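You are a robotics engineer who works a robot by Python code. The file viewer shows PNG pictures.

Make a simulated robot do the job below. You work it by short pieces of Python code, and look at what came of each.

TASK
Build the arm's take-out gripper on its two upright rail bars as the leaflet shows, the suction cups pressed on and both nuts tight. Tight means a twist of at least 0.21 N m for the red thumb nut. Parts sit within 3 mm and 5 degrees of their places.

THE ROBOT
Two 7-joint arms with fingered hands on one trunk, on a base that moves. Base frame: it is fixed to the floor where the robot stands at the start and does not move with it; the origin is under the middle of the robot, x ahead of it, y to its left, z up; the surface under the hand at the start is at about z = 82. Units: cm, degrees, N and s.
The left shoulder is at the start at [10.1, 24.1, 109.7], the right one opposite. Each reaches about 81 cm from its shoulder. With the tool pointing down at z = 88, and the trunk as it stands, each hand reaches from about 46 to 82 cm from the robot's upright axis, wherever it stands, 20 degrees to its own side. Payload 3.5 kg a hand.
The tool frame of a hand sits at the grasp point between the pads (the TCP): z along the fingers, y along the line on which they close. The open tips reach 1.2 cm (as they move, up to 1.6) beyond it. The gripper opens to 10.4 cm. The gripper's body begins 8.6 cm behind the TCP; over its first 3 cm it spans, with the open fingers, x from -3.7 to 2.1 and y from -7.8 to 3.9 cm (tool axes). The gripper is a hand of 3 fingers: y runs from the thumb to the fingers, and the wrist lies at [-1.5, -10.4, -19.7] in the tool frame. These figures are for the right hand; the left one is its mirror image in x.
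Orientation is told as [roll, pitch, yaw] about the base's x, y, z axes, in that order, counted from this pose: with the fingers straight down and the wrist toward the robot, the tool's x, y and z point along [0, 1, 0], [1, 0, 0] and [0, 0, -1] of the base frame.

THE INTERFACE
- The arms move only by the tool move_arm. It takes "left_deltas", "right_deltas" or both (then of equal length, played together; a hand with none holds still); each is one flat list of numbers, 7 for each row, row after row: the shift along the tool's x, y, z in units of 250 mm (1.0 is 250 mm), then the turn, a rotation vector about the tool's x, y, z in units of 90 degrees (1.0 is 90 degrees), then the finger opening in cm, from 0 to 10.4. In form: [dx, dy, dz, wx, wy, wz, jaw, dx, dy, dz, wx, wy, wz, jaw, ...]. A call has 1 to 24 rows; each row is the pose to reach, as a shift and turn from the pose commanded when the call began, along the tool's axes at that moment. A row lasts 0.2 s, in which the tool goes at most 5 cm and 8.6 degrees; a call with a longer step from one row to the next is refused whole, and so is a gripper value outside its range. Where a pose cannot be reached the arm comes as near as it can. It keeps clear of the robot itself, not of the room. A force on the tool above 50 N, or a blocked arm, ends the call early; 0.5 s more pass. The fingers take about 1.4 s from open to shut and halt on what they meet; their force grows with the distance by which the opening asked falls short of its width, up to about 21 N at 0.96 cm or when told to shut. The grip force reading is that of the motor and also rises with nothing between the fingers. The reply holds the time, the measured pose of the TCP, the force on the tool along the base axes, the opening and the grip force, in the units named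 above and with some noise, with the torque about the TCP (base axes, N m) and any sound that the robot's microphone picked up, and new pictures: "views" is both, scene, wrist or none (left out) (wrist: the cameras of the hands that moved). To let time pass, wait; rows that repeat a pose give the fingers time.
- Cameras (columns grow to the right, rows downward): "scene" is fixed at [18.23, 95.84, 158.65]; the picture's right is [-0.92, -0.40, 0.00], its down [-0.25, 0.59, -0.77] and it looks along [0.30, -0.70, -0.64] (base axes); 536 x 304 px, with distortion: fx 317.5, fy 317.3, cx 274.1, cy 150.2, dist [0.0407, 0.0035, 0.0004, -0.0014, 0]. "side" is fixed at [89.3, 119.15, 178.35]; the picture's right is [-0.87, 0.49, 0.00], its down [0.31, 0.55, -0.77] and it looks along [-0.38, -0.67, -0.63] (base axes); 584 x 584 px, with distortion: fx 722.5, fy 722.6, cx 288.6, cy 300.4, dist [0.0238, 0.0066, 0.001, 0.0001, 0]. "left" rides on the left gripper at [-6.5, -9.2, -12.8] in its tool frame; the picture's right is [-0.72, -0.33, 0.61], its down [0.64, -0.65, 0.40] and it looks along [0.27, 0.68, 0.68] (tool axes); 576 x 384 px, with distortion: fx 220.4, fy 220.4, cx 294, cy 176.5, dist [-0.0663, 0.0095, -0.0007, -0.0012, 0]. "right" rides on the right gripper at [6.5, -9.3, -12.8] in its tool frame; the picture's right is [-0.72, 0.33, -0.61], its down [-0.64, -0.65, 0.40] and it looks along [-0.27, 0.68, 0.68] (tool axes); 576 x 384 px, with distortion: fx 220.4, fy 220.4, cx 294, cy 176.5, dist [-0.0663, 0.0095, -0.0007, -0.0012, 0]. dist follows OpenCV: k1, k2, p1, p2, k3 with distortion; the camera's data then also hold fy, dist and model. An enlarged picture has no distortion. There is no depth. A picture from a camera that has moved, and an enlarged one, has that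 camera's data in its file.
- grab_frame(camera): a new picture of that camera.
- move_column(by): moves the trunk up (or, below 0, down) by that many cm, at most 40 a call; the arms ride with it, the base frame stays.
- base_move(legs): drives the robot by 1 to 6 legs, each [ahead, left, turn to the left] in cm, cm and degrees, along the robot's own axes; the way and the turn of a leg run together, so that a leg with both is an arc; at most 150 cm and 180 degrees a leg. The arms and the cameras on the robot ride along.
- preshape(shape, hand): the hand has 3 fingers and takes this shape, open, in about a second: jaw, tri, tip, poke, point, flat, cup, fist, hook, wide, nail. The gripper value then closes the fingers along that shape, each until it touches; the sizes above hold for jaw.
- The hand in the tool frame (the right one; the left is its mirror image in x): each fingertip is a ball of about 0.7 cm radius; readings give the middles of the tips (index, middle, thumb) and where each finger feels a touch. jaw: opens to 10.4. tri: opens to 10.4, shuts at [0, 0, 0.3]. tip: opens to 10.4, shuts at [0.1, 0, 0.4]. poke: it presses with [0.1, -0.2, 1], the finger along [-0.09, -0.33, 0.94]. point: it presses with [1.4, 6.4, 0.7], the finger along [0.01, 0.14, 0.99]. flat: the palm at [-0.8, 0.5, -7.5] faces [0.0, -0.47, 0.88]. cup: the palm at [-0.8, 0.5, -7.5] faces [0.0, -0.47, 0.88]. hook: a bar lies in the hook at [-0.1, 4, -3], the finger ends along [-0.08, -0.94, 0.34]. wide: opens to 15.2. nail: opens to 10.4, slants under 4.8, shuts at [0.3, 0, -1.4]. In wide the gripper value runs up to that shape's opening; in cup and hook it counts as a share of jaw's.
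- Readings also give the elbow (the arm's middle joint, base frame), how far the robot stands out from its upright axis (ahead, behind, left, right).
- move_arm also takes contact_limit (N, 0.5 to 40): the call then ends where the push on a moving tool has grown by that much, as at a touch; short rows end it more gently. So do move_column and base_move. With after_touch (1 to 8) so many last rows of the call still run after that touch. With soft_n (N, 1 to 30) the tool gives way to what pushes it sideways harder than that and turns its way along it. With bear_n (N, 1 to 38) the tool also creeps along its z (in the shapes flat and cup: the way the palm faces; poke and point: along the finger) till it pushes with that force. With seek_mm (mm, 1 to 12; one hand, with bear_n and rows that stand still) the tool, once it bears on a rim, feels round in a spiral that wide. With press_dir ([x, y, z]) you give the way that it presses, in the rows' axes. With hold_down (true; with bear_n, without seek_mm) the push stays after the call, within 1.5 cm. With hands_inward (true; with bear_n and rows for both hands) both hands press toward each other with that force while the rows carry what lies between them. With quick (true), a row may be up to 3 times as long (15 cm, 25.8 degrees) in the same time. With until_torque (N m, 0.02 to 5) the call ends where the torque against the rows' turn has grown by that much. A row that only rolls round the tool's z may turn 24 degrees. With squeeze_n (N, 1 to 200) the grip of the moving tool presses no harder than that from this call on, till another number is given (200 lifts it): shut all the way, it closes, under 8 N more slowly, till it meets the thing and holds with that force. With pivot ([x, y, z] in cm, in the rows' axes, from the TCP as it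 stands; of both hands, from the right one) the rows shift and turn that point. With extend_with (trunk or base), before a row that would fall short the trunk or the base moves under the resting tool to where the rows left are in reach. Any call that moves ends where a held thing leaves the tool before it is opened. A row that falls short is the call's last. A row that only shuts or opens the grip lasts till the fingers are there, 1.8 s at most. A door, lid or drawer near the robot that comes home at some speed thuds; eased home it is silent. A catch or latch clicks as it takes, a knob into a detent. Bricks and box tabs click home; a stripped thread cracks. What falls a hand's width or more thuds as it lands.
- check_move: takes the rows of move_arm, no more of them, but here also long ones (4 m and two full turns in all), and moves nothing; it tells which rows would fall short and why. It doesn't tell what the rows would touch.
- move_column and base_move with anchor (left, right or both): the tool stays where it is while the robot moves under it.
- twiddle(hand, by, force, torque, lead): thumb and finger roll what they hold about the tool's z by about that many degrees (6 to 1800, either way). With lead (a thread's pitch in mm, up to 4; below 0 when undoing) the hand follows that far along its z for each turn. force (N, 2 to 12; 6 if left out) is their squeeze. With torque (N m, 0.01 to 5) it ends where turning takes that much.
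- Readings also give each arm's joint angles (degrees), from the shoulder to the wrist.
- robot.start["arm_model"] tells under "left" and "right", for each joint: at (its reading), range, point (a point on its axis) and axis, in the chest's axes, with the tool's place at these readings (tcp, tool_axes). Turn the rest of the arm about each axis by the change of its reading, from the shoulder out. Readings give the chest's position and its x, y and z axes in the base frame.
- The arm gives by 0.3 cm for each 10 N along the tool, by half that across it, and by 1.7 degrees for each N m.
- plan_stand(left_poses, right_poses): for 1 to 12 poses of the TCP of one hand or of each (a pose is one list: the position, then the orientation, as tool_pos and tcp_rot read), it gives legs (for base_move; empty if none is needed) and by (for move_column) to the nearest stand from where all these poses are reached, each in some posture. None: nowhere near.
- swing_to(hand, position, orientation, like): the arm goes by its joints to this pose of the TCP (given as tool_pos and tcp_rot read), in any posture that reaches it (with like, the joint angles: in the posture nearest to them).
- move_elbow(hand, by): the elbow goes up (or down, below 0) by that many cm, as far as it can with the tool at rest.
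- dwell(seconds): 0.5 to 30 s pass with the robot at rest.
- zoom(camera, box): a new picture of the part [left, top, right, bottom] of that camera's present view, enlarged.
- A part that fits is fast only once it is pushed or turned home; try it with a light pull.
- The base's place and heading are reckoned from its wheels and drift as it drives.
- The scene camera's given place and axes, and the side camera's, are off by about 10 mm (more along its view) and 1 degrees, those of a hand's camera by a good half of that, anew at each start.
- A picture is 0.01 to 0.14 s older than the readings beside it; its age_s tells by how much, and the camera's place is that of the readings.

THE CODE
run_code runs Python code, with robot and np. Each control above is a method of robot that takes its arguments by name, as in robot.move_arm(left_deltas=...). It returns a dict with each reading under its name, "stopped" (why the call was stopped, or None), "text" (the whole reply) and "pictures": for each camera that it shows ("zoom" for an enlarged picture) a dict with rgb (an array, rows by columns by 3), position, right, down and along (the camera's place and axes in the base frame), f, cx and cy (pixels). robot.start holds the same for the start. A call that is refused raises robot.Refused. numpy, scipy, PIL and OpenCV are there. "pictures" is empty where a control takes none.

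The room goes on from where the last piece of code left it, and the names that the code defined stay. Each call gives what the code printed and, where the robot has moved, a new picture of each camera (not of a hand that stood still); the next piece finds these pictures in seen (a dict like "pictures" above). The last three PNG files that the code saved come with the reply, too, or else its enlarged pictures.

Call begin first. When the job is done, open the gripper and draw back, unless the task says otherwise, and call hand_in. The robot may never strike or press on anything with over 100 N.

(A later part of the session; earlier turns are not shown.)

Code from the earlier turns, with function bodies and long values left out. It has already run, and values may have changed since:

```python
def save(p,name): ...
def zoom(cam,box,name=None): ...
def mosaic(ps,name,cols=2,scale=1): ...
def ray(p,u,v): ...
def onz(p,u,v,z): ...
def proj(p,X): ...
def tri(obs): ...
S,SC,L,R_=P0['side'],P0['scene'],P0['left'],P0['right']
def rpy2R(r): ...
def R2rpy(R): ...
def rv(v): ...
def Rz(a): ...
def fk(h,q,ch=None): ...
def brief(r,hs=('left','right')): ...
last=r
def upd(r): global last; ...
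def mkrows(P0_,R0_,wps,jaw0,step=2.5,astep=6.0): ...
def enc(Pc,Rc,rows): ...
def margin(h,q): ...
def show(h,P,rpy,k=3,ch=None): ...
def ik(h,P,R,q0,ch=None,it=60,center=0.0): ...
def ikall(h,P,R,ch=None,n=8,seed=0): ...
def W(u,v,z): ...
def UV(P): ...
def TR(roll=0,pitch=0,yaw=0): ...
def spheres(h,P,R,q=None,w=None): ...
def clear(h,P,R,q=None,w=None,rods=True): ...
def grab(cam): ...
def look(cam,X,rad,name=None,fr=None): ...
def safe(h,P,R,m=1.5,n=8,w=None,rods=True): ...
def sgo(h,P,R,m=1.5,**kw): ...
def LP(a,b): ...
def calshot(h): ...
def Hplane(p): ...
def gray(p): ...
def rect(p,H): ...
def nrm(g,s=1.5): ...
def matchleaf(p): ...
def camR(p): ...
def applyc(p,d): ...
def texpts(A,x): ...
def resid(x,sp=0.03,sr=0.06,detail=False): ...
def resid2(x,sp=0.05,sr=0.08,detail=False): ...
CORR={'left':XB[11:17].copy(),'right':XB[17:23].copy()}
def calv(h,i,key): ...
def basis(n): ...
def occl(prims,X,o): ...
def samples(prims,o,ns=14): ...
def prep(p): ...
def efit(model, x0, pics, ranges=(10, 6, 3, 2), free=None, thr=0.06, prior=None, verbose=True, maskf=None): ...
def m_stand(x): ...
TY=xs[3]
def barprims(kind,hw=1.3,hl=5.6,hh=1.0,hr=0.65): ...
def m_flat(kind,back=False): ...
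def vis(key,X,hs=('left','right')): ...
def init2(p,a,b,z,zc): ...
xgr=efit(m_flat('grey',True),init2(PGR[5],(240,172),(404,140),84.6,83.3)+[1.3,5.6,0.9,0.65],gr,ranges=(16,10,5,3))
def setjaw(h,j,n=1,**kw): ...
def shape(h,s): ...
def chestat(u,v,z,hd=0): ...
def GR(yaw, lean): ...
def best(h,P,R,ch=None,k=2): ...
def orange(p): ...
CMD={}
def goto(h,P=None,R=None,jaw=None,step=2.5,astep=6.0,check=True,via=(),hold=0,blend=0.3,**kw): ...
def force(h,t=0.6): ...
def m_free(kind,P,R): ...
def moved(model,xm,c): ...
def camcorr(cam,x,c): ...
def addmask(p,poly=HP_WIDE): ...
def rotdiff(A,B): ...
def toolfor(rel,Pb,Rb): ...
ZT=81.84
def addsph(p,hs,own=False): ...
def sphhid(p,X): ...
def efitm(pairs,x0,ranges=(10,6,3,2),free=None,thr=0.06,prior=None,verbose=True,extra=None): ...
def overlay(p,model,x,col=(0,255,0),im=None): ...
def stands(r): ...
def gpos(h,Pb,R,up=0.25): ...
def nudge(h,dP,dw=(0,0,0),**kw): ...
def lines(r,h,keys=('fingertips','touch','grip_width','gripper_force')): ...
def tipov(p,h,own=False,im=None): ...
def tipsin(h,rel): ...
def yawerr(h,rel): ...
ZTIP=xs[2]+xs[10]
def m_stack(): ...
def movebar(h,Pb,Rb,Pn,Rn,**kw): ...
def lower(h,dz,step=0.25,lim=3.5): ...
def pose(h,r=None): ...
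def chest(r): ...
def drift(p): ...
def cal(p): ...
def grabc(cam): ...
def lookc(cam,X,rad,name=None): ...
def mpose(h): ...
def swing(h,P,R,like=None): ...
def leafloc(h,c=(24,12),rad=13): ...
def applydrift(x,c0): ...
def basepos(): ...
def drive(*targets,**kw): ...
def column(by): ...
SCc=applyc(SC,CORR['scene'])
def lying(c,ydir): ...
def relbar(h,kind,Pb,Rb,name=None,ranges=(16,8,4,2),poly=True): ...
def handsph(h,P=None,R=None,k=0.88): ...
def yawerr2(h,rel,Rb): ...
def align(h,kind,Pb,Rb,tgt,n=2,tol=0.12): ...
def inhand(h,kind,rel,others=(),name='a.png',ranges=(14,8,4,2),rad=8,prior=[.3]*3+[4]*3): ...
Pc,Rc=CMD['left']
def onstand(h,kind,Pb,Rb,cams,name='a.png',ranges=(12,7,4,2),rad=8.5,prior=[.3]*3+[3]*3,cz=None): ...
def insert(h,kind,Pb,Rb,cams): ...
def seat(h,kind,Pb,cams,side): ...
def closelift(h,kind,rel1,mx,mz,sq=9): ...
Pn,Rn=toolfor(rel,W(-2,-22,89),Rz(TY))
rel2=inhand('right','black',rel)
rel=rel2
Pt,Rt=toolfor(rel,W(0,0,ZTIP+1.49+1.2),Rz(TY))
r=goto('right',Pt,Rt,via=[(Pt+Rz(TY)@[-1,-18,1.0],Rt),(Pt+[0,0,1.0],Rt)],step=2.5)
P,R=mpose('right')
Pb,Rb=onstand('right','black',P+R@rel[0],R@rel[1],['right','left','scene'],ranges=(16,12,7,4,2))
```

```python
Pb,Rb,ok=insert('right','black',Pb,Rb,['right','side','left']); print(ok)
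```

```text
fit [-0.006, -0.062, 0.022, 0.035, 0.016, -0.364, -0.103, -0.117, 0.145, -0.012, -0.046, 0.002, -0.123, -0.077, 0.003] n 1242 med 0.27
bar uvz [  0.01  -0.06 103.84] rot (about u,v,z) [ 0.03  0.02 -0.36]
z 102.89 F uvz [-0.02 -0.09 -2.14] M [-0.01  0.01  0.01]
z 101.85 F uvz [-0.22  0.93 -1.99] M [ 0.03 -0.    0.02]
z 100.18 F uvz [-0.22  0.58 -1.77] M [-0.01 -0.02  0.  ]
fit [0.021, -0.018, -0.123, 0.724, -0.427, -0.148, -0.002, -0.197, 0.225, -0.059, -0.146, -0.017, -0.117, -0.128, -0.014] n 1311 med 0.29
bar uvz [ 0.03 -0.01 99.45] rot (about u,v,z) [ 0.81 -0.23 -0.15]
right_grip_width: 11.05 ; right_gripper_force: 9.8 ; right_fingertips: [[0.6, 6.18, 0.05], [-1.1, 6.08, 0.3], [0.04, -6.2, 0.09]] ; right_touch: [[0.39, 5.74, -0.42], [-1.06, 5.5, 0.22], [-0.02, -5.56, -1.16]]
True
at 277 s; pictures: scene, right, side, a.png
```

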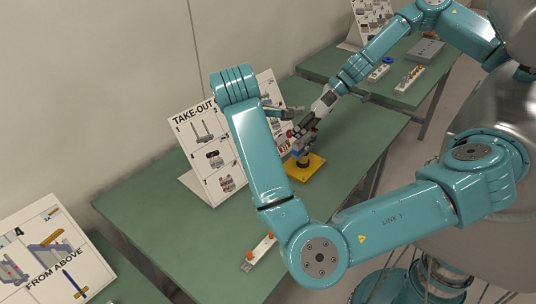

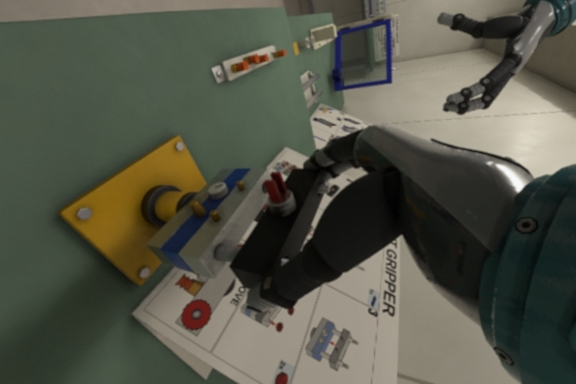

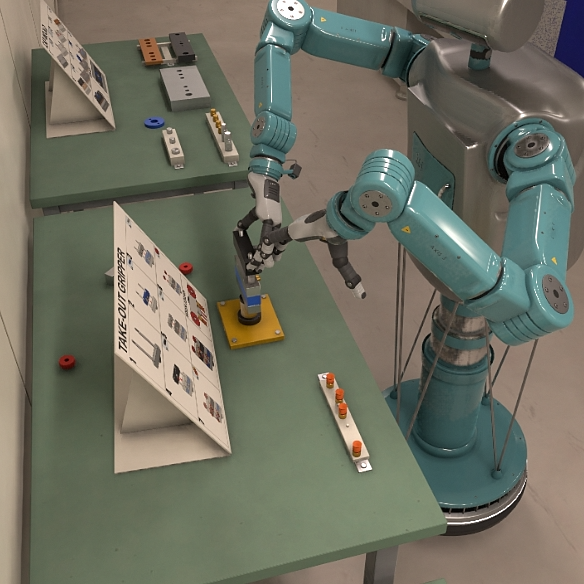

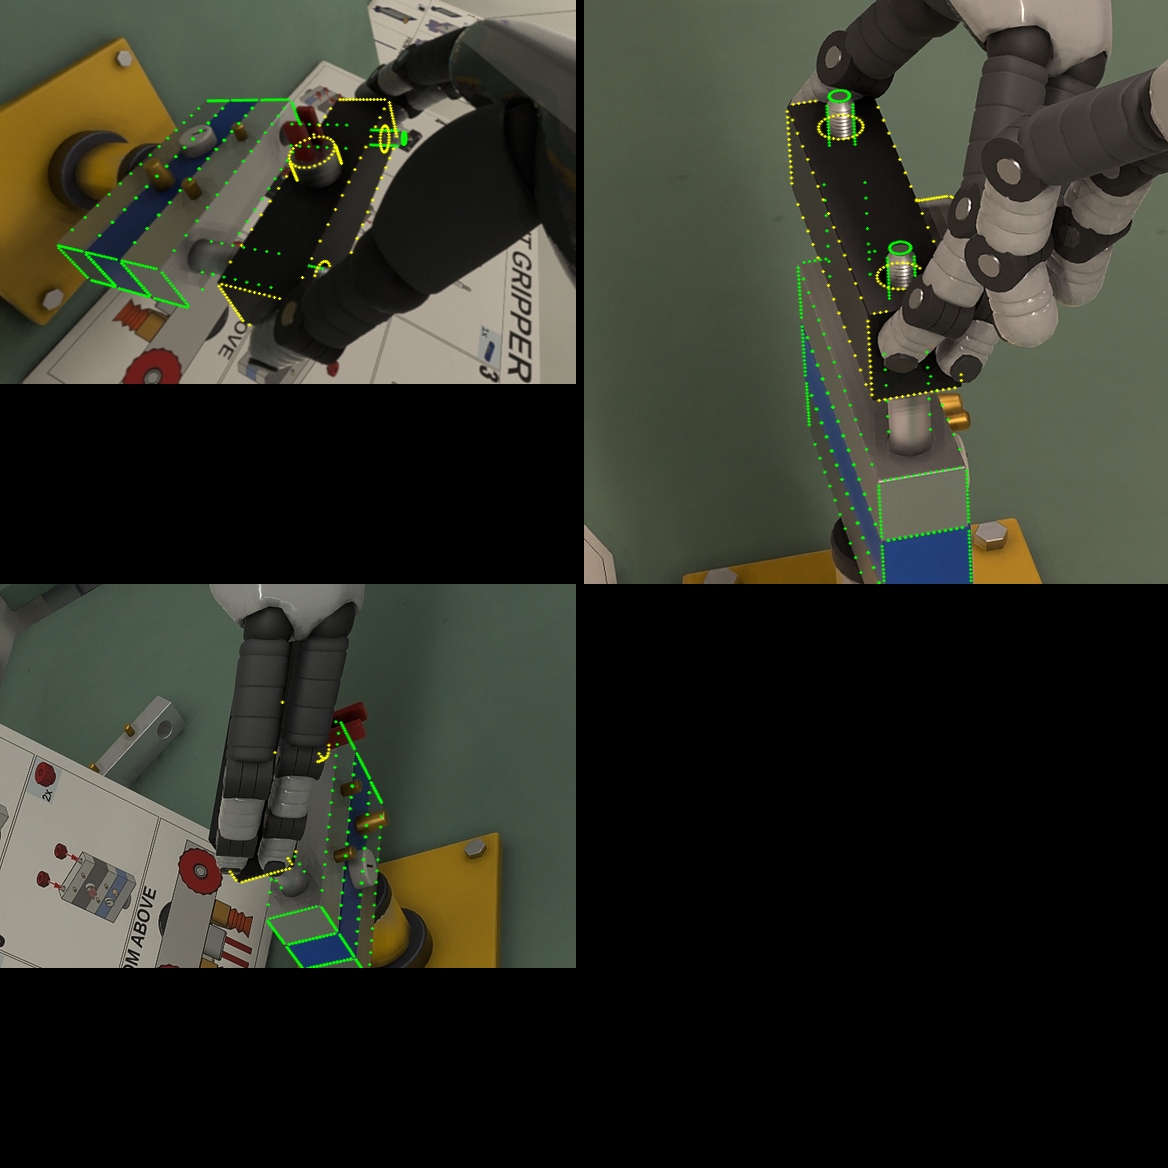

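```python
print(seat('right','black',Pb,['right','side','left'],-1))
Sc=applyc(S,CORR['side'])
for n,ob in [('nb corner near',[(Sc,271,167),(SCc,409,104)]),('nb corner far',[(Sc,31,197),(SCc,296,65)]),('own corner',[(Sc,275,184),(SCc,410,117)])]:
    X,e=tri(ob); print(n,UV(X),e)
Rg=GR(xgr[3]-TY+270,-45); PbR,RbR=lying([xgr[0],xgr[1],ZT+1.29],xgr[3]+270); print(R2rpy(Rz(-TY)@Rg),RbR.T@Rg,Rz(TY).T@GR(90,45))
for u,v,z in [(-42,-4,112),(-42,-12,112),(-42,-20,112),(-40,-14,108),(-42,-20,106)]:
    ch=chestat(u,v,z); print(u,v,z,'pick',best('right',PbR,Rg,ch,3))
print(clear('right',PbR,Rg,w=13.2))
```

```text
z 97.95 F uvz [-0.56  0.51 -1.87] M [-0.01 -0.   -0.01]
STOPPED: stopped in row 8 (right hand): the force on the tool changed by as much as was asked; the commanded pose now lies on the row's line, as far along as the tool got
z 97.47 F uvz [ 0.36  0.   -0.02] M [-0.1   0.03  0.02]
fit [-0.014, 0.03, -0.023, -0.119, -0.202, -0.401, -0.036, -0.035, 0.251, -0.264, -0.565, -0.389, -0.113, -0.182, -0.114] n 1329 med 0.28
bar uvz [-0.02  0.03 96.72] rot (about u,v,z) [-0.06 -0.23 -0.4 ]
seat at 96.68140507244414
fit [-0.029, 0.044, 0.044, -0.503, -0.497, -0.331, 0.139, -0.017, 0.132, -0.277, -0.602, -0.418, -0.08, -0.221, -0.162] n 1846 med 0.28
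bar uvz [-0.04  0.04 96.73] rot (about u,v,z) [-0.36 -0.61 -0.33]
True
nb corner near [-17.33 -50.4   89.04] [0.15 0.15]
nb corner far [ 42.49 -56.22  86.37] [0.02 0.02]
own corner [-18.89 -52.71  82.34] [0.07 0.07]
[45.    0.   43.76] [[-0.71  0.    0.71]
 [ 0.    1.    0.  ]
 [-0.71  0.   -0.71]] [[-0.71  0.    0.71]
 [ 0.    1.   -0.  ]
 [-0.71  0.   -0.71]]
-42 -4 112 pick 
-42 -12 112 pick 
-42 -20 112 pick 
-40 -14 108 pick m36 [77, 21, -46, 45, 103, -79, -19] ez96 | m12 [79, 22, -52, 45, -71, 77, 160] ez97 | m7 [80, -13, 55, 45, 1, -108, -42] ez97
-42 -20 106 pick m36 [83, 13, -46, 39, 100, -77, -16] ez96 | m9 [84, 13, -50, 39, -77, 76, 163] ez96 | m7 [84, -16, 50, 39, 5, -101, -35] ez96
{'leaf': (9.1, 'tip'), 'wall': (11.0, 'wr'), 'rods': (29.7, 'th'), 'table': (4.4, 'body')}
at 288 s; pictures: scene, right, side, a.png
```

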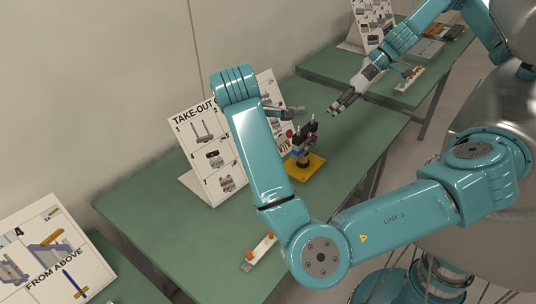

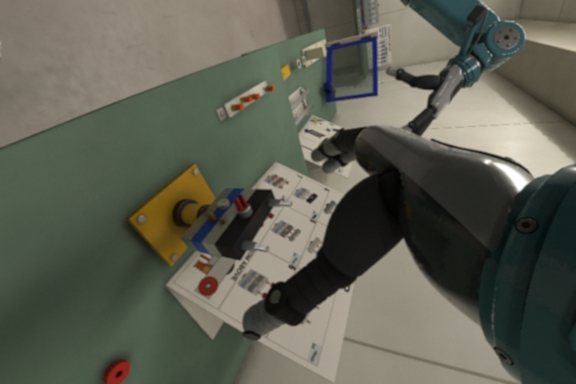

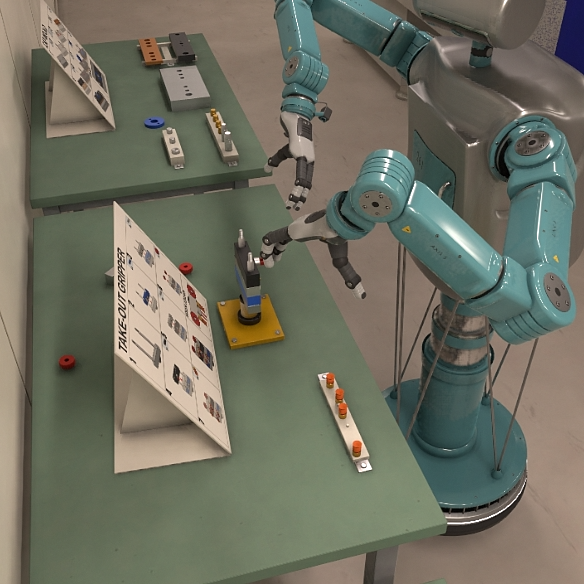

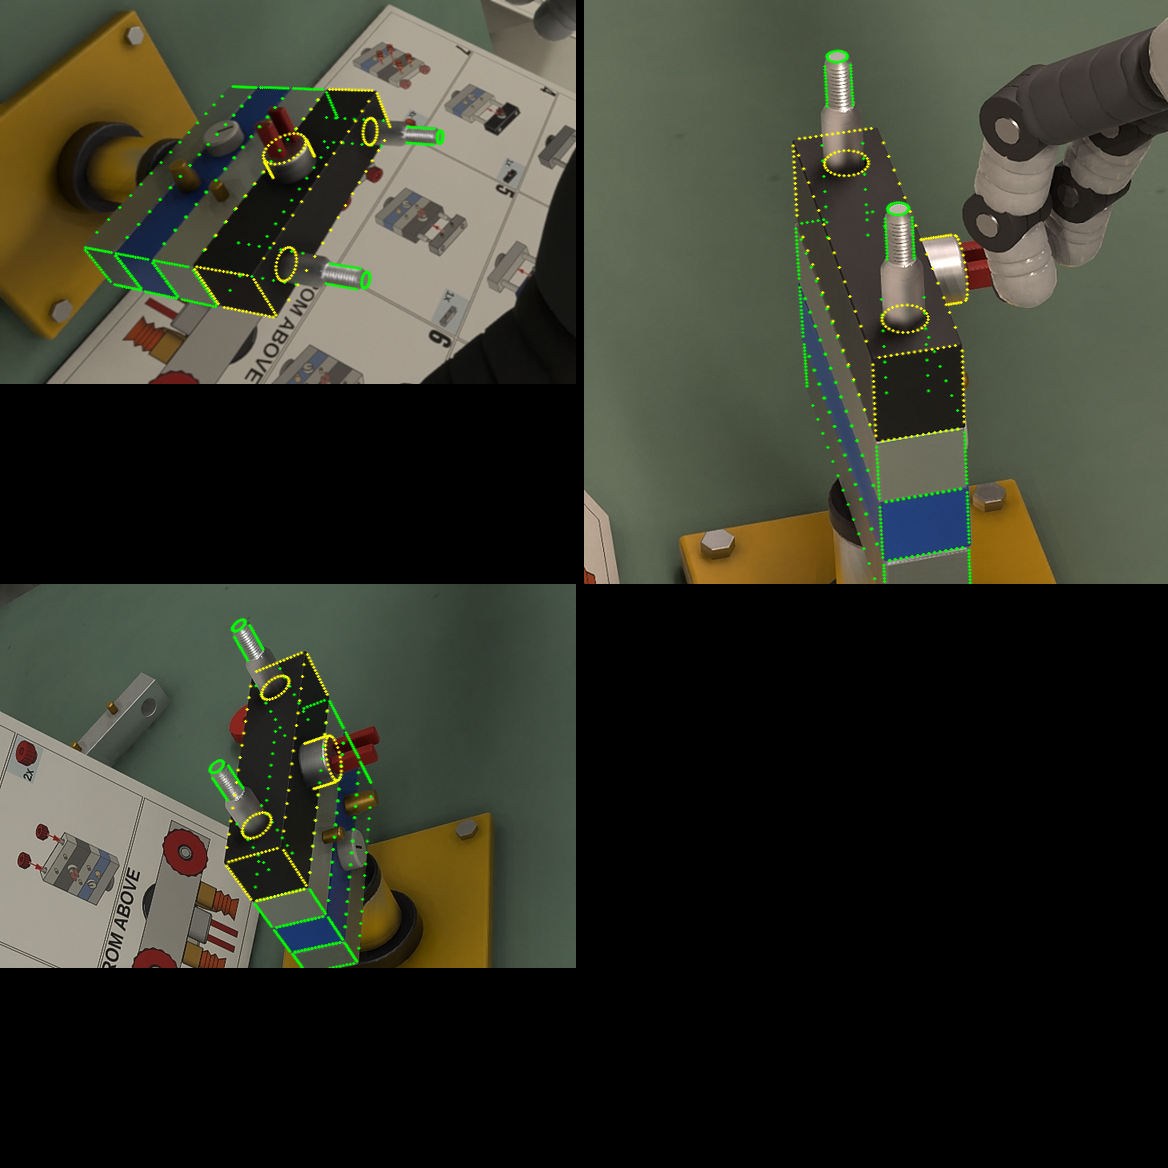

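```python
r=sgo('right',W(-6,-26,112),GR(20,0),step=4,astep=8); f1=grabc('right'); brief(r,['right'])
r=sgo('right',W(0,-44,112),GR(5,0),step=4,astep=8); f2=grabc('right'); brief(r,['right'])
mosaic([f1,f2],'a.png',1,1.5)
```

```text
right pos [28.54, -6.96, 111.84] rot [0.5, 0.4, 5.0] F [-0.6, 0.2, 0.0] M [-0.01, 0.02, -0.01] w 13.5 gf 0.1 q [137.3, 59.7, -116.0, 123.2, 86.7, -59.9, 45.6]
off by [ 0.35 -0.07 -0.43] [ 0.21  0.06 -0.13]
right pos [29.92, -25.97, 111.57] rot [0.2, 0.1, -10.1] F [-0.4, -0.5, 0.2] M [0.0, -0.01, 0.01] w 13.5 gf 0.1 q [136.5, 71.5, -119.6, 101.1, 88.6, -61.8, 24.8]
at 292 s; pictures: scene, right, side, a.png
```

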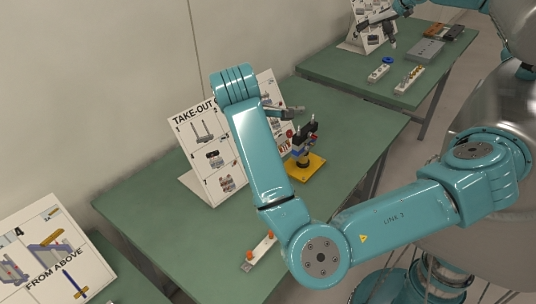

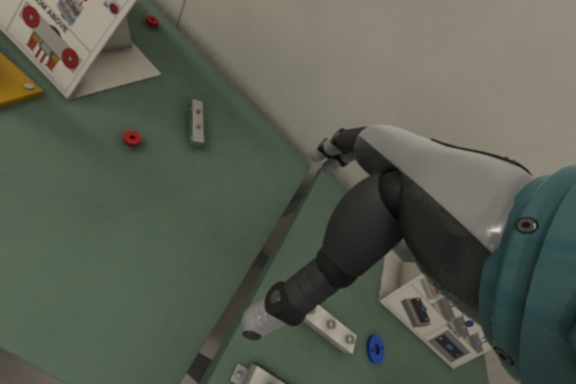

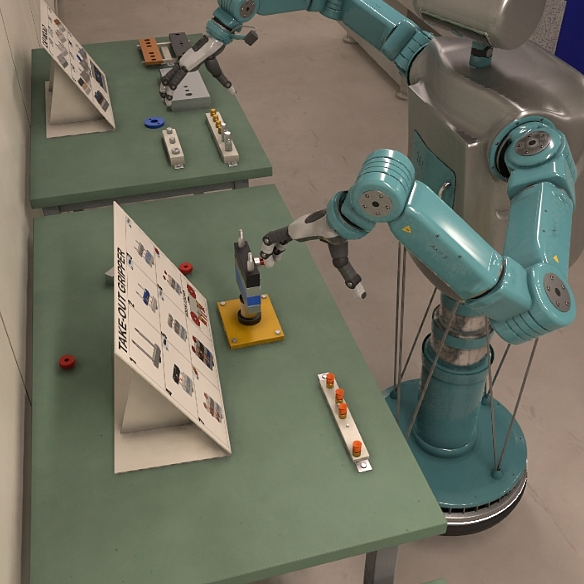

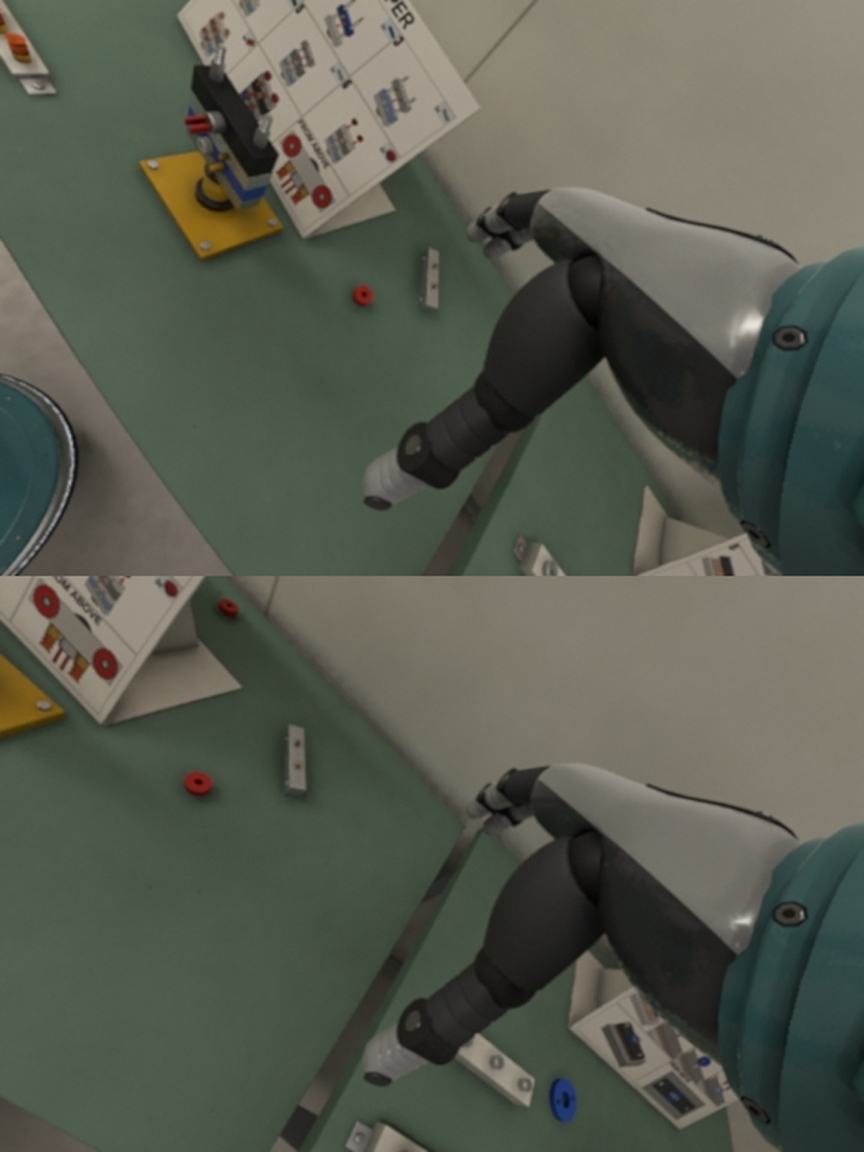

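```python
def f2p(u,v): return (f2,u/1.5,(v-576)/1.5)
for n,ob in [('nb blue',[f2p(563,1100),(Sc,154,122)]),('nb rack end',[f2p(359,1136),(Sc,232,163)]),('nut2',[f2p(228,606),(Sc,67,359.5)]),('nut1',[f2p(198,782),(f1,363/1.5,294/1.5),(Sc,185,266.5)])]:
    X,e=tri(ob); print(n,UV(X),e)
print('own edge',UV(onz(*f2p(275,1148),81.84)),UV(onz(*f2p(465,826),81.84)),'back',UV(onz(*f2p(262,625),81.84)))
print('nb edge',UV(onz(Sc,271,167,86)),UV(onz(Sc,31,197,86)))
for u,v,z in [(-40,-14,108),(-39,-10,110),(-38,-14,112),(-38,-8,108)]:
    ch=chestat(u,v,z)
    for q0 in ([77,21,-46,45,103,-79,-19],[85,25,-90,45,140,-75,10]):
        q,e=ik('right',PbR,Rg,q0,ch); print(u,v,z,q.round(0),round(e,2),UV(fk('right',q,ch)[2][[1,3,5]]).round(1).tolist())
```

```text
nb blue [  7.85 -90.5   86.37] [0.19 0.19]
nb rack end [ -9.05 -59.69  86.46] [0.1 0.1]
nut2 [36.12  2.93 83.38] [0.15 0.15]
nut1 [  9.81 -20.82  83.38] [0.15 0.08 0.18]
own edge [-13.45 -54.31  81.84] [ 42.39 -53.8   81.84] back [40.57 -0.47 81.84]
nb edge [-18.59 -55.59  86.  ] [ 42.59 -56.95  86.  ]
-40 -14 108 [ 78.  21. -46.  45. 103. -79. -19.] 0.0 [[-28.9, -38.1, 107.5], [-2.2, -46.9, 96.3], [25.5, -42.9, 96.0]]
-40 -14 108 [ 89.  26. -81.  45. 135. -68. -26.] 0.0 [[-28.9, -38.1, 107.5], [-1.5, -48.8, 100.5], [25.5, -42.9, 96.0]]
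-39 -10 110 [ 75.  23. -45.  40. 104. -82. -26.] 0.0 [[-28.6, -34.1, 109.5], [-2.4, -44.1, 98.1], [25.5, -42.9, 96.0]]
-39 -10 110 [ 86.  28. -81.  40. 136. -72. -32.] 0.0 [[-28.6, -34.1, 109.5], [-1.8, -45.8, 101.7], [25.5, -42.9, 96.0]]
-38 -14 112 [ 72.  20. -46.  42. 103. -77. -24.] 0.0 [[-28.2, -38.1, 111.6], [-2.1, -46.5, 98.7], [25.5, -42.9, 96.0]]
-38 -14 112 [ 83.  25. -81.  42. 136. -66. -30.] 0.0 [[-28.2, -38.1, 111.6], [-1.2, -48.3, 102.6], [25.5, -42.9, 96.0]]
-38 -8 108 [ 74.  30. -44.  51. 106. -82. -20.] 0.0 [[-26.9, -32.1, 107.5], [-2.4, -45.2, 95.6], [25.5, -42.9, 96.0]]
-38 -8 108 [ 88.  36. -81.  52. 136. -70. -28.] 0.0 [[-26.9, -32.1, 107.5], [-1.7, -47.4, 100.6], [25.5, -42.9, 96.0]]
at 292 s; pictures: none, as the robot has not moved
```

```python
r=sgo('left',W(-12,34,125),GR(-50,0),step=4)
r=sgo('right',W(-4,-34,113),GR(25,0),step=4)
r=drive((-39,-10)); r=column(109-chest(last)[0][2])
o=leafloc('left'); o2=leafloc('right',(32,10),9)
if o: applydrift(*o)
Pg=gpos('right',PbR,Rg,0.2); setjaw('right',13.0)
r=sgo('right',Pg+[0,0,9],Rg,step=3); brief(r,['right']); print(UV(fk('right',r['right_joint angles'],chest(r))[2][[3,5]]))
```

```text
off by [-0.47  0.11  0.28] [ 0.04 -0.09  0.07]
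base [-39.08 -10.08   0.  ] -0.5329564555215125 None
chest [-30.43 -10.25 108.92] None
left n 208 rms 0.051000000000000004 true-reported [ 0.36 -0.1   0.01  0.05  0.06 -0.03]
right n 34 rms 0.132 true-reported [ 0.12 -0.2  -0.01 -0.01 -0.08 -0.11]
right pos [56.35, -12.96, 92.51] rot [45.1, -0.4, 28.9] F [0.5, 0.2, -0.5] M [-0.01, 0.03, 0.03] w 13.16 gf 0.1 q [86.6, 29.7, -55.5, 51.9, 115.0, -81.2, -12.9]
[[ -1.76 -47.46 101.83]
 [ 25.65 -42.9  105.28]]
at 302 s; pictures: scene, right, left, side, 812_zoom.png, 814_zoom.png
```

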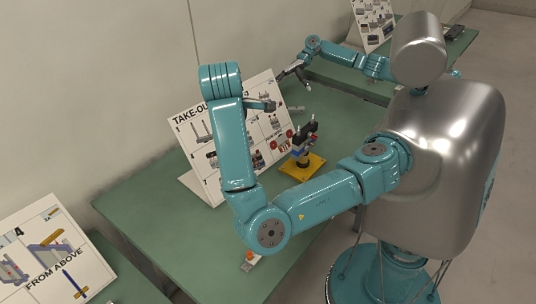

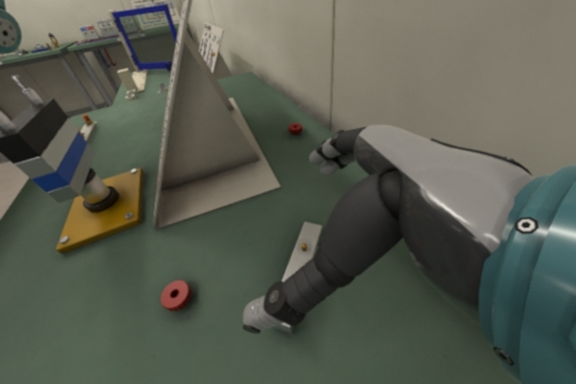

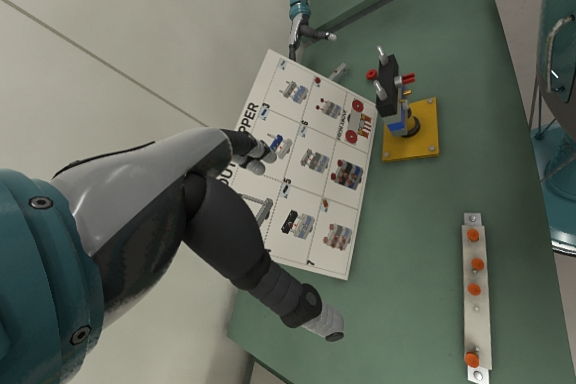

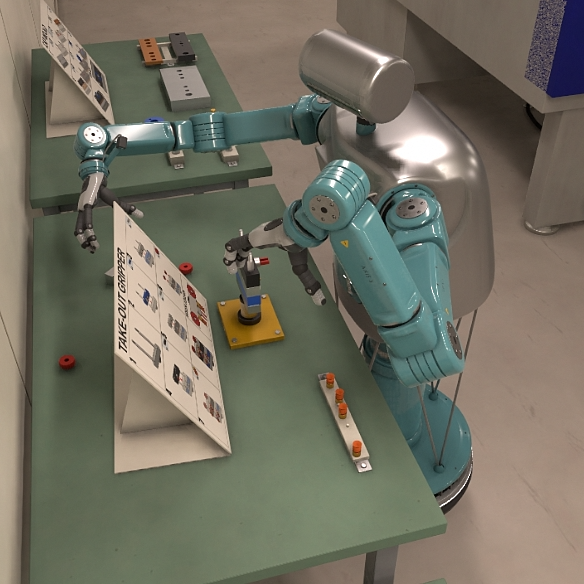

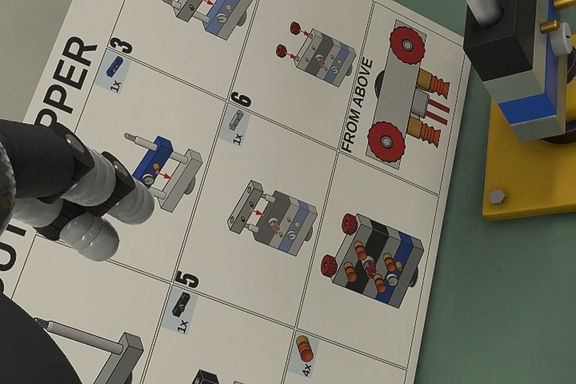

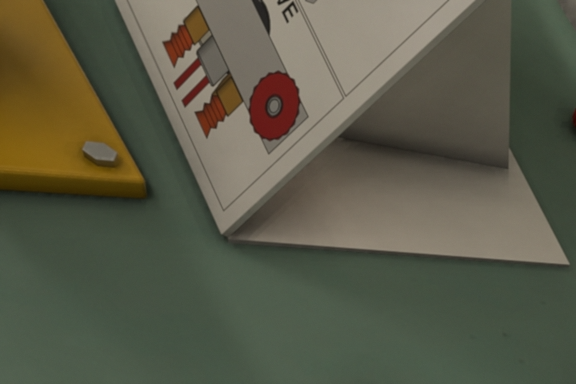

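```python
N1=W(9.81,-20.82,82.8); N2=W(36.12,2.93,82.8)
NP1=[lookc('right',N1,2.5),lookc('side',N1,2.5),lookc('scene',N1,2.5)]; NP2=[lookc('right',N2,2.5),lookc('side',N2,2.5)]
r=goto('right',Pg+[0,0,0.6],Rg,step=1.2,contact_limit=5); brief(r,['right']); print(UV(fk('right',r['right_joint angles'],chest(r))[2][[3,5]]))
NP1.append(lookc('right',N1,2.5)); NP2.append(lookc('right',N2,2.5))
mosaic([NP1[0],NP1[3],NP1[2],NP2[0]],'b.png')
rel,Pb,Rb=align('right','grey',PbR,RbR,[-0.65,-0.1,0.2],1)
setjaw('right',11.9)
rel,Pb,Rb=align('right','grey',Pb,Rb,[-0.2,-0.1,0.0],2)
```

```text
right pos [56.43, -13.08, 84.17] rot [45.0, 0.2, 28.8] F [-0.6, 0.5, -0.8] M [0.0, 0.0, -0.03] w 13.16 gf 0.0 q [79.7, 26.3, -54.8, 44.8, 112.8, -78.6, -22.4]
[[ -2.04 -45.8   98.42]
 [ 25.76 -42.79  97.06]]
fit [-0.077, -0.009, 0.102, 0.0, 0.0, 0.153] n 169 med 0.17
[[-1.77, 7.5, 0.03], [-0.43, 7.41, 1.15], [-1.41, -6.84, 0.41]] yaw 0.2 d [ 0.45 -0.21 -0.39]
fit [0.071, 0.097, -0.065, 0.0, 0.0, -0.065] n 180 med 0.22
[[-1.24, 7.21, -0.31], [0.09, 7.12, 0.81], [-0.92, -7.13, 0.09]] yaw 0.1 d [-0.07  0.08 -0.05]
fit [-0.069, -0.027, -0.021, 0.0, 0.0, -0.051] n 163 med 0.26
[[-0.93, 6.41, -0.64], [0.28, 6.62, 0.5], [-0.67, -6.36, -0.18]] yaw 0.1 d [0.12 0.02 0.07]
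fit [-0.001, -0.031, 0.108, 0.0, 0.0, 0.036] n 166 med 0.25
[[-0.96, 6.79, -0.77], [0.4, 6.82, 0.42], [-0.65, -6.52, -0.05]] yaw -0.4 d [ 0.08 -0.04  0.18]
fit [0.009, -0.102, 0.015, 0.0, 0.0, 0.039] n 170 med 0.24
[[-0.9, 6.79, -0.52], [0.46, 6.81, 0.66], [-0.57, -6.53, 0.08]] yaw 0.1 d [ 0.02 -0.04 -0.07]
at 309 s; pictures: scene, right, side, b.png, a.png
```

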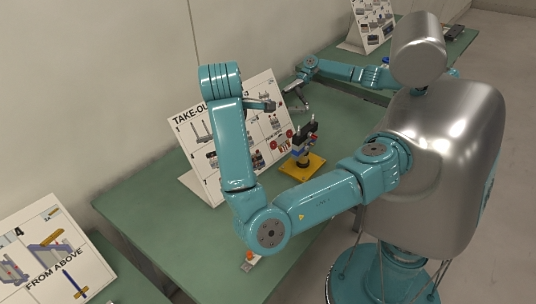

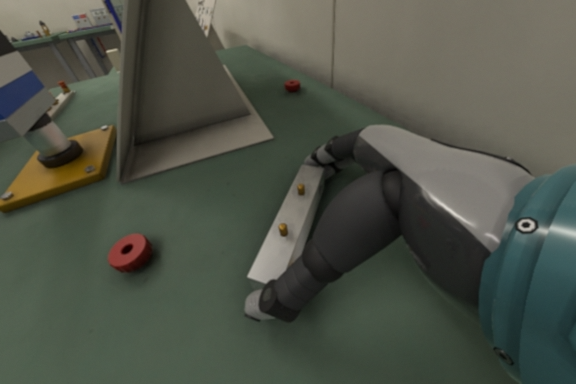

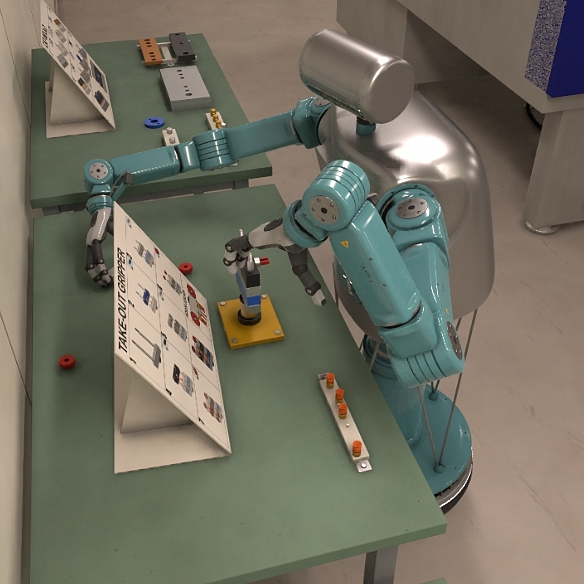

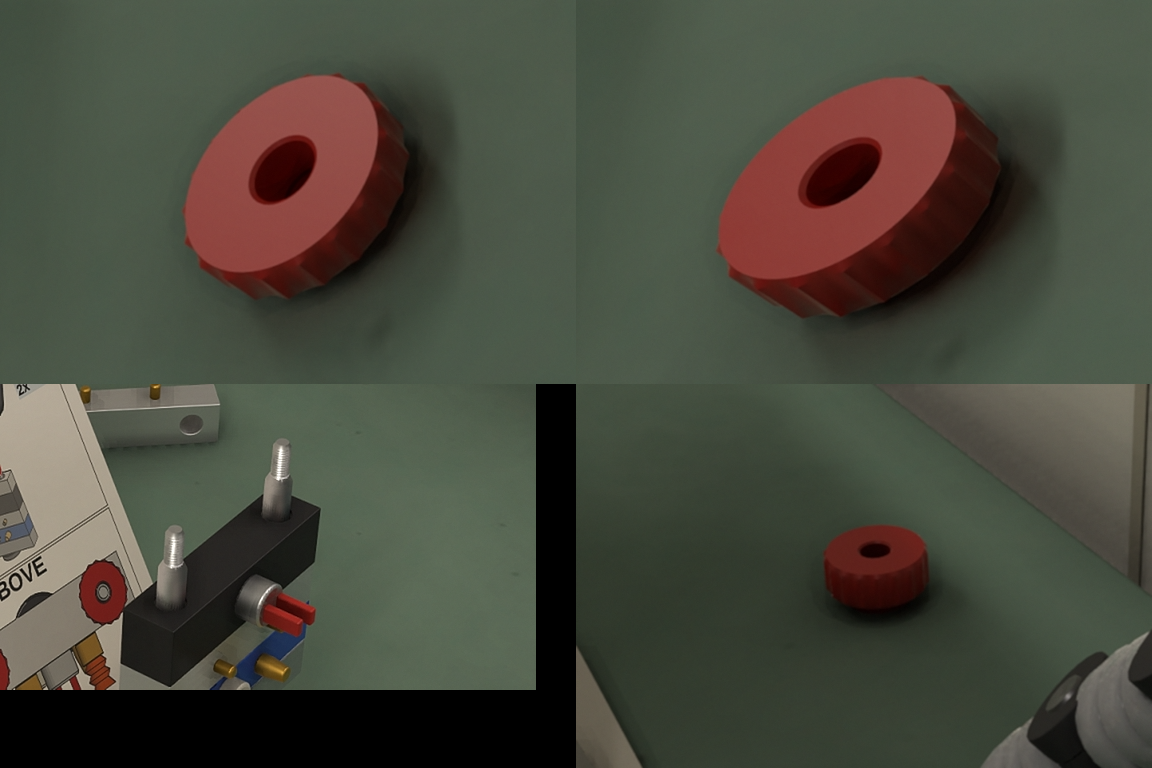

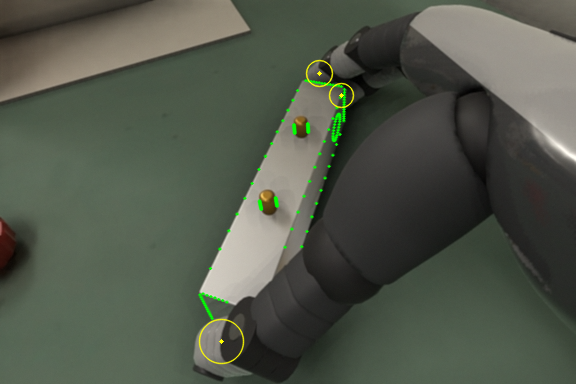

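```python
rel=closelift('right','grey',rel,1.25,1.05,9)
t=tipsin('right',rel)
assert force('right')[2]<-1.0 and np.abs(t[:,0]).max()<1.15
Pc,Rc=CMD['right']
r=goto('right',W(16,-28,90),Rc,via=[(Pc+[0,0,3],Rc)],step=1.5)
r=column(6); r=drive((-52,-6))
Pn,Rn=toolfor(rel,W(1,-24,94),Rz(TY))
print(best('right',Pn,Rn)); assert safe('right',Pn,Rn,n=12)
r=goto('right',Pn,Rn,step=1.5,astep=5); brief(r,['right']); lines(r,'right'); print(UV(pose('right')[0]),UV(r['right_elbow']))
rel2=inhand('right','grey',rel); print(rel2[0],rotdiff(rel2[1],rel[1]),tipsin('right',rel2).round(2).tolist()); rel=rel2
```

```text
right_grip_width: 11.21 ; right_gripper_force: 5.3 ; right_fingertips: [[0.74, 6.29, 0.04], [-1.03, 6.2, 0.08], [0.01, -6.35, -0.09]] ; right_touch: [[0.57, 5.61, -0.65], [-1.3, 6.09, 0.54], [-0.04, -5.6, -1.18]]
fit [-0.015, 0.049, -0.07, -0.855, -0.167, 0.026] n 165 med 0.22
[-0.33 -0.15  0.22] [ 0.21 -0.83  0.17] [[-0.91, 6.44, -0.6], [0.38, 6.35, 0.6], [-0.45, -6.2, -0.03]]
[ 0.08  0.02 -1.63]
right_grip_width: 9.82 ; right_gripper_force: 8.6 ; right_fingertips: [[0.6, 4.74, 0.58], [-1.14, 5.7, 0.41], [-0.12, -5.74, 0.26]]
fit [0.199, 0.576, -0.864, 3.183, -1.263, -4.25] n 72 med 0.57
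[-0.65  0.3   1.12] [-4.65  1.38  1.32] [[-1.06, 4.44, -0.85], [0.06, 5.44, 0.46], [-1.26, -5.96, 0.63]]
Traceback (most recent call last):
  File "code63", line 4, in <module>
    assert force('right')[2]<-1.0 and np.abs(t[:,0]).max()<1.15
           ^^^^^^^^^^^^^^^^^^^^^^^^^^^^^^^^^^^^^^^^^^^^^^^^^^^^
AssertionError
at 315 s; pictures: scene, right, side, a.png
```

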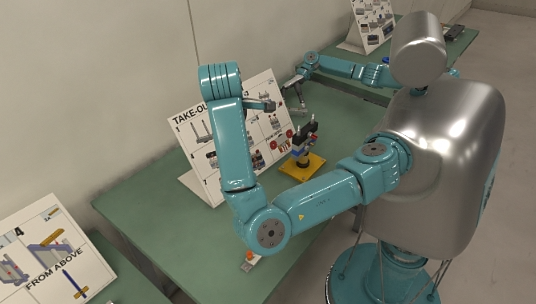

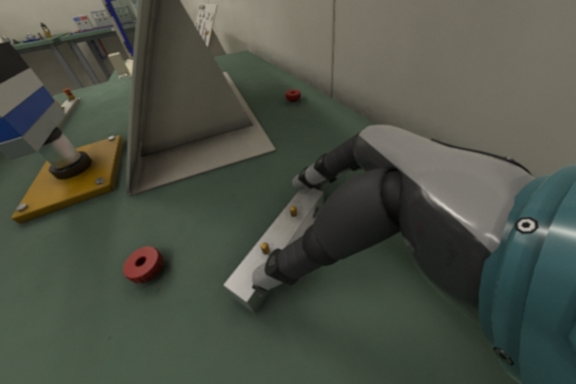

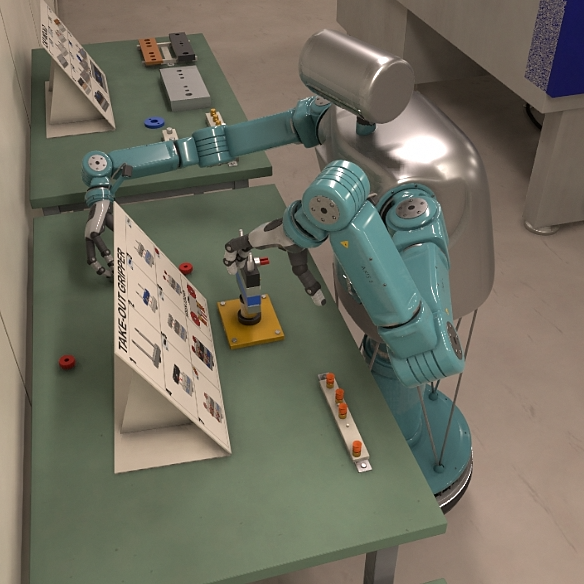

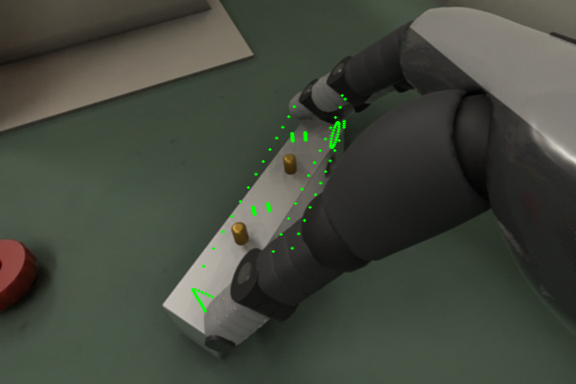

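```python
print(last['text'])
r=nudge('right',[0,0,1.5],step=0.6); setjaw('right',14.0)
p=lookc('right',PbR,9,'b.png'); ps=lookc('scene',PbR,8); 
mosaic([p,ps],'b.png')
```

```text
clock: 314.8
left_tool_pos: [48.93, 43.57, 112.65]
left_tcp_rot: [0.1, 0.0, -64.9]
left_contact_force: [1.1, -0.3, -0.7]
left_mean force: [-0.07, 0.09, -0.11]
left_moment: [0.0, 0.05, 0.04]
left_grip_width: 13.45
left_gripper_force: 0.0
left_shape: wide
left_fingertips: [[-0.64, 7.36, -0.65], [1.04, 7.43, -0.55], [0.0, -7.56, -0.67]]
left_joint angles: [85.2, 71.4, -11.5, 103.0, 111.4, -113.9, -8.6]
left_elbow: [34.85, 61.75, 108.01]
right_tool_pos: [56.07, -12.97, 85.63]
right_tcp_rot: [45.2, 0.3, 28.8]
right_contact_force: [1.0, -0.6, 0.6]
right_mean force: [0.9, 0.22, 0.27]
right_moment: [-0.01, 0.04, 0.01]
right_grip_width: 9.56
right_gripper_force: 5.4
right_shape: wide
right_fingertips: [[0.48, 4.28, 0.68], [-1.07, 5.31, 0.41], [0.14, -4.88, 0.49]]
right_touch: [-, -, [-0.31, -4.82, 1.05]]
right_joint angles: [79.9, 27.7, -54.1, 48.0, 112.4, -78.9, -19.7]
right_elbow: [26.56, -27.45, 98.81]
trunk travel left (down, up): [-18.3, 57.1]
robot x, y, heading: [0.61, 16.93, -15.5]
stands out: [69.8, 24.0, 59.3, 43.1]
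chest position: [8.96, 14.52, 108.89]
chest axes: [[0.9361, -0.2573, -0.2399], [0.265, 0.9642, -0.0001], [0.2313, -0.0635, 0.9708]]
STOPPED: stopped in row 3 (right hand): the held thing left the tool; the commanded pose is now the measured one
at 317 s; pictures: scene, right, side, b.png
```

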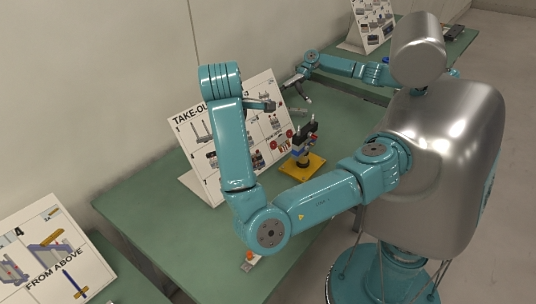

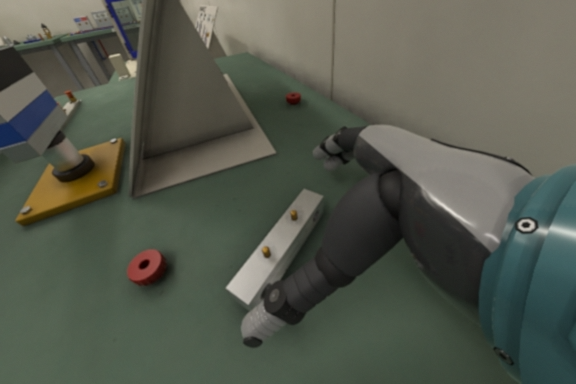

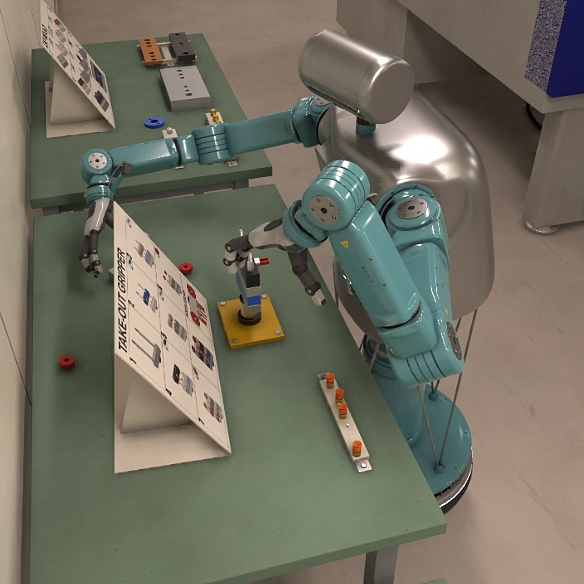

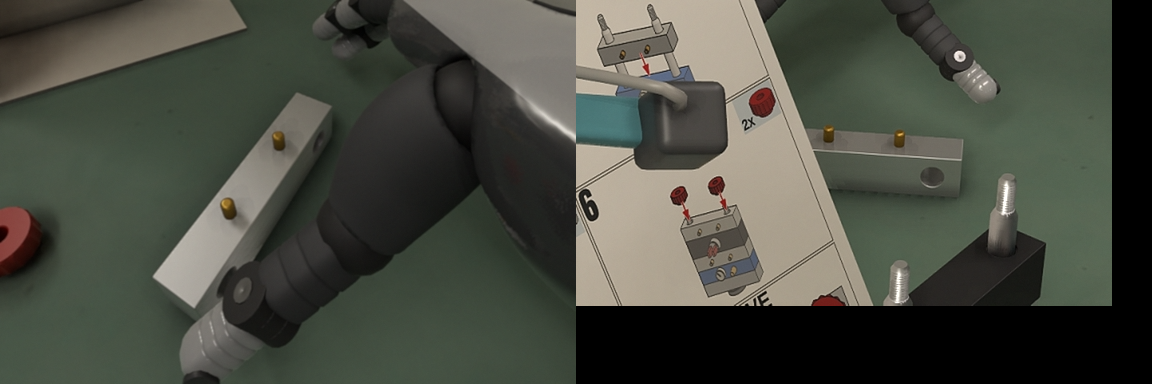

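```python
A=onz(p,279,147,84.42);B=onz(p,229,215,84.42); d=A-B; yd=np.degrees(np.arctan2(d[1],d[0])); print(A,B,np.linalg.norm(d),yd)
Pb,Rb=lying(np.r_[(A+B)[:2]/2,ZT+1.29],yd)
rel,Pb,Rb=relbar('right','grey',Pb,Rb,poly=False,name='b.png'); yd=np.degrees(np.arctan2(Rb[1,1],Rb[0,1]))
Rg=GR(yd-TY,-41); Pg=gpos('right',Pb,Rg,0.3)
r=goto('right',Pg+[0,0,2.5],Rg,step=0.8); setjaw('right',13.0)
r=goto('right',Pg+[0,0,0.6],Rg,step=0.6,contact_limit=4)
rel,Pb,Rb=align('right','grey',Pb,Rb,[-0.75,-0.1,0.2],1)
setjaw('right',11.9)
rel,Pb,Rb=align('right','grey',Pb,Rb,[-0.33,-0.1,0.0],2,tol=0.09)
def touches(h):
    import ast
    l=[x for x in last['text'].split('\n') if x.startswith(h+'_touch')]
    if not l: return [None]*3
    import re
    s=re.sub(r'-(?=\s*[,\]])','None',l[0].split(': ')[1]); t=ast.literal_eval(s)
    return [None if a is None else (np.array(a)-np.array(b)).round(2).tolist() for a,b in zip(t,last[h+'_fingertips'])]
rel1=rel
r=setjaw('right',9.5,n=3,squeeze_n=5); lines(r,'right'); print(touches('right'),r['right_mean force'])
rel=inhand('right','grey',rel1); print(rel[0],rotdiff(rel[1],rel1[1]),tipsin('right',rel).round(2).tolist())
```

```text
[ 56.9  -12.17  84.42] [ 52.98 -13.3   84.42] 4.072269036921079 16.02536240942586
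fit [0.027, -0.006, 0.072, 0.0, 0.0, 0.172] n 215 med 0.21
fit [0.067, -0.073, -0.029, 0.0, 0.0, 0.092] n 172 med 0.21
[[-2.1, 7.25, -0.29], [-0.96, 7.51, 1.01], [-1.78, -7.06, 0.27]] yaw 0.0 d [ 0.78 -0.06 -0.16]
fit [-0.061, 0.023, 0.169, 0.0, 0.0, 0.151] n 178 med 0.19
[[-1.36, 7.25, -0.36], [-0.22, 7.51, 0.95], [-1.03, -7.06, 0.19]] yaw 0.1 d [ 0.04 -0.06 -0.1 ]
fit [0.001, 0.002, 0.0, 0.0, 0.0, -0.152] n 168 med 0.23
[[-1.12, 6.71, -0.54], [0.14, 6.8, 0.67], [-0.64, -6.56, -0.04]] yaw -0.0 d [ 0.16  0.   -0.07]
fit [0.064, 0.021, -0.11, 0.0, 0.0, 0.05] n 165 med 0.25
[[-0.88, 6.69, -0.62], [0.39, 6.78, 0.58], [-0.53, -6.62, -0.08]] yaw -0.0 d [-0.08  0.04  0.02]
fit [-0.064, 0.048, -0.076, 0.0, 0.0, -0.227] n 165 med 0.25
[[-0.97, 6.69, -0.67], [0.29, 6.79, 0.54], [-0.64, -6.62, -0.09]] yaw -0.2 d [0.01 0.04 0.06]
right_grip_width: 11.11 ; right_gripper_force: 5.0 ; right_fingertips: [[0.67, 6.4, 0.02], [-1.04, 6.31, 0.23], [-0.02, -6.11, -0.01]] ; right_touch: [[0.6, 5.68, -0.64], [-1.07, 5.65, 0.19], [-0.06, -5.54, -0.97]]
[[-0.07, -0.72, -0.66], [-0.03, -0.66, -0.04], [-0.04, 0.57, -0.96]] [0.01, -0.12, 1.07]
fit [0.132, 0.096, 0.041, -0.536, -1.48, 0.103] n 161 med 0.26
[-0.43  0.02  0.12] [-0.89 -0.93 -0.91] [[-0.68, 6.39, -0.76], [0.62, 6.28, 0.38], [-0.5, -6.12, -0.21]]
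at 325 s; pictures: scene, right, side, b.png, a.png
```

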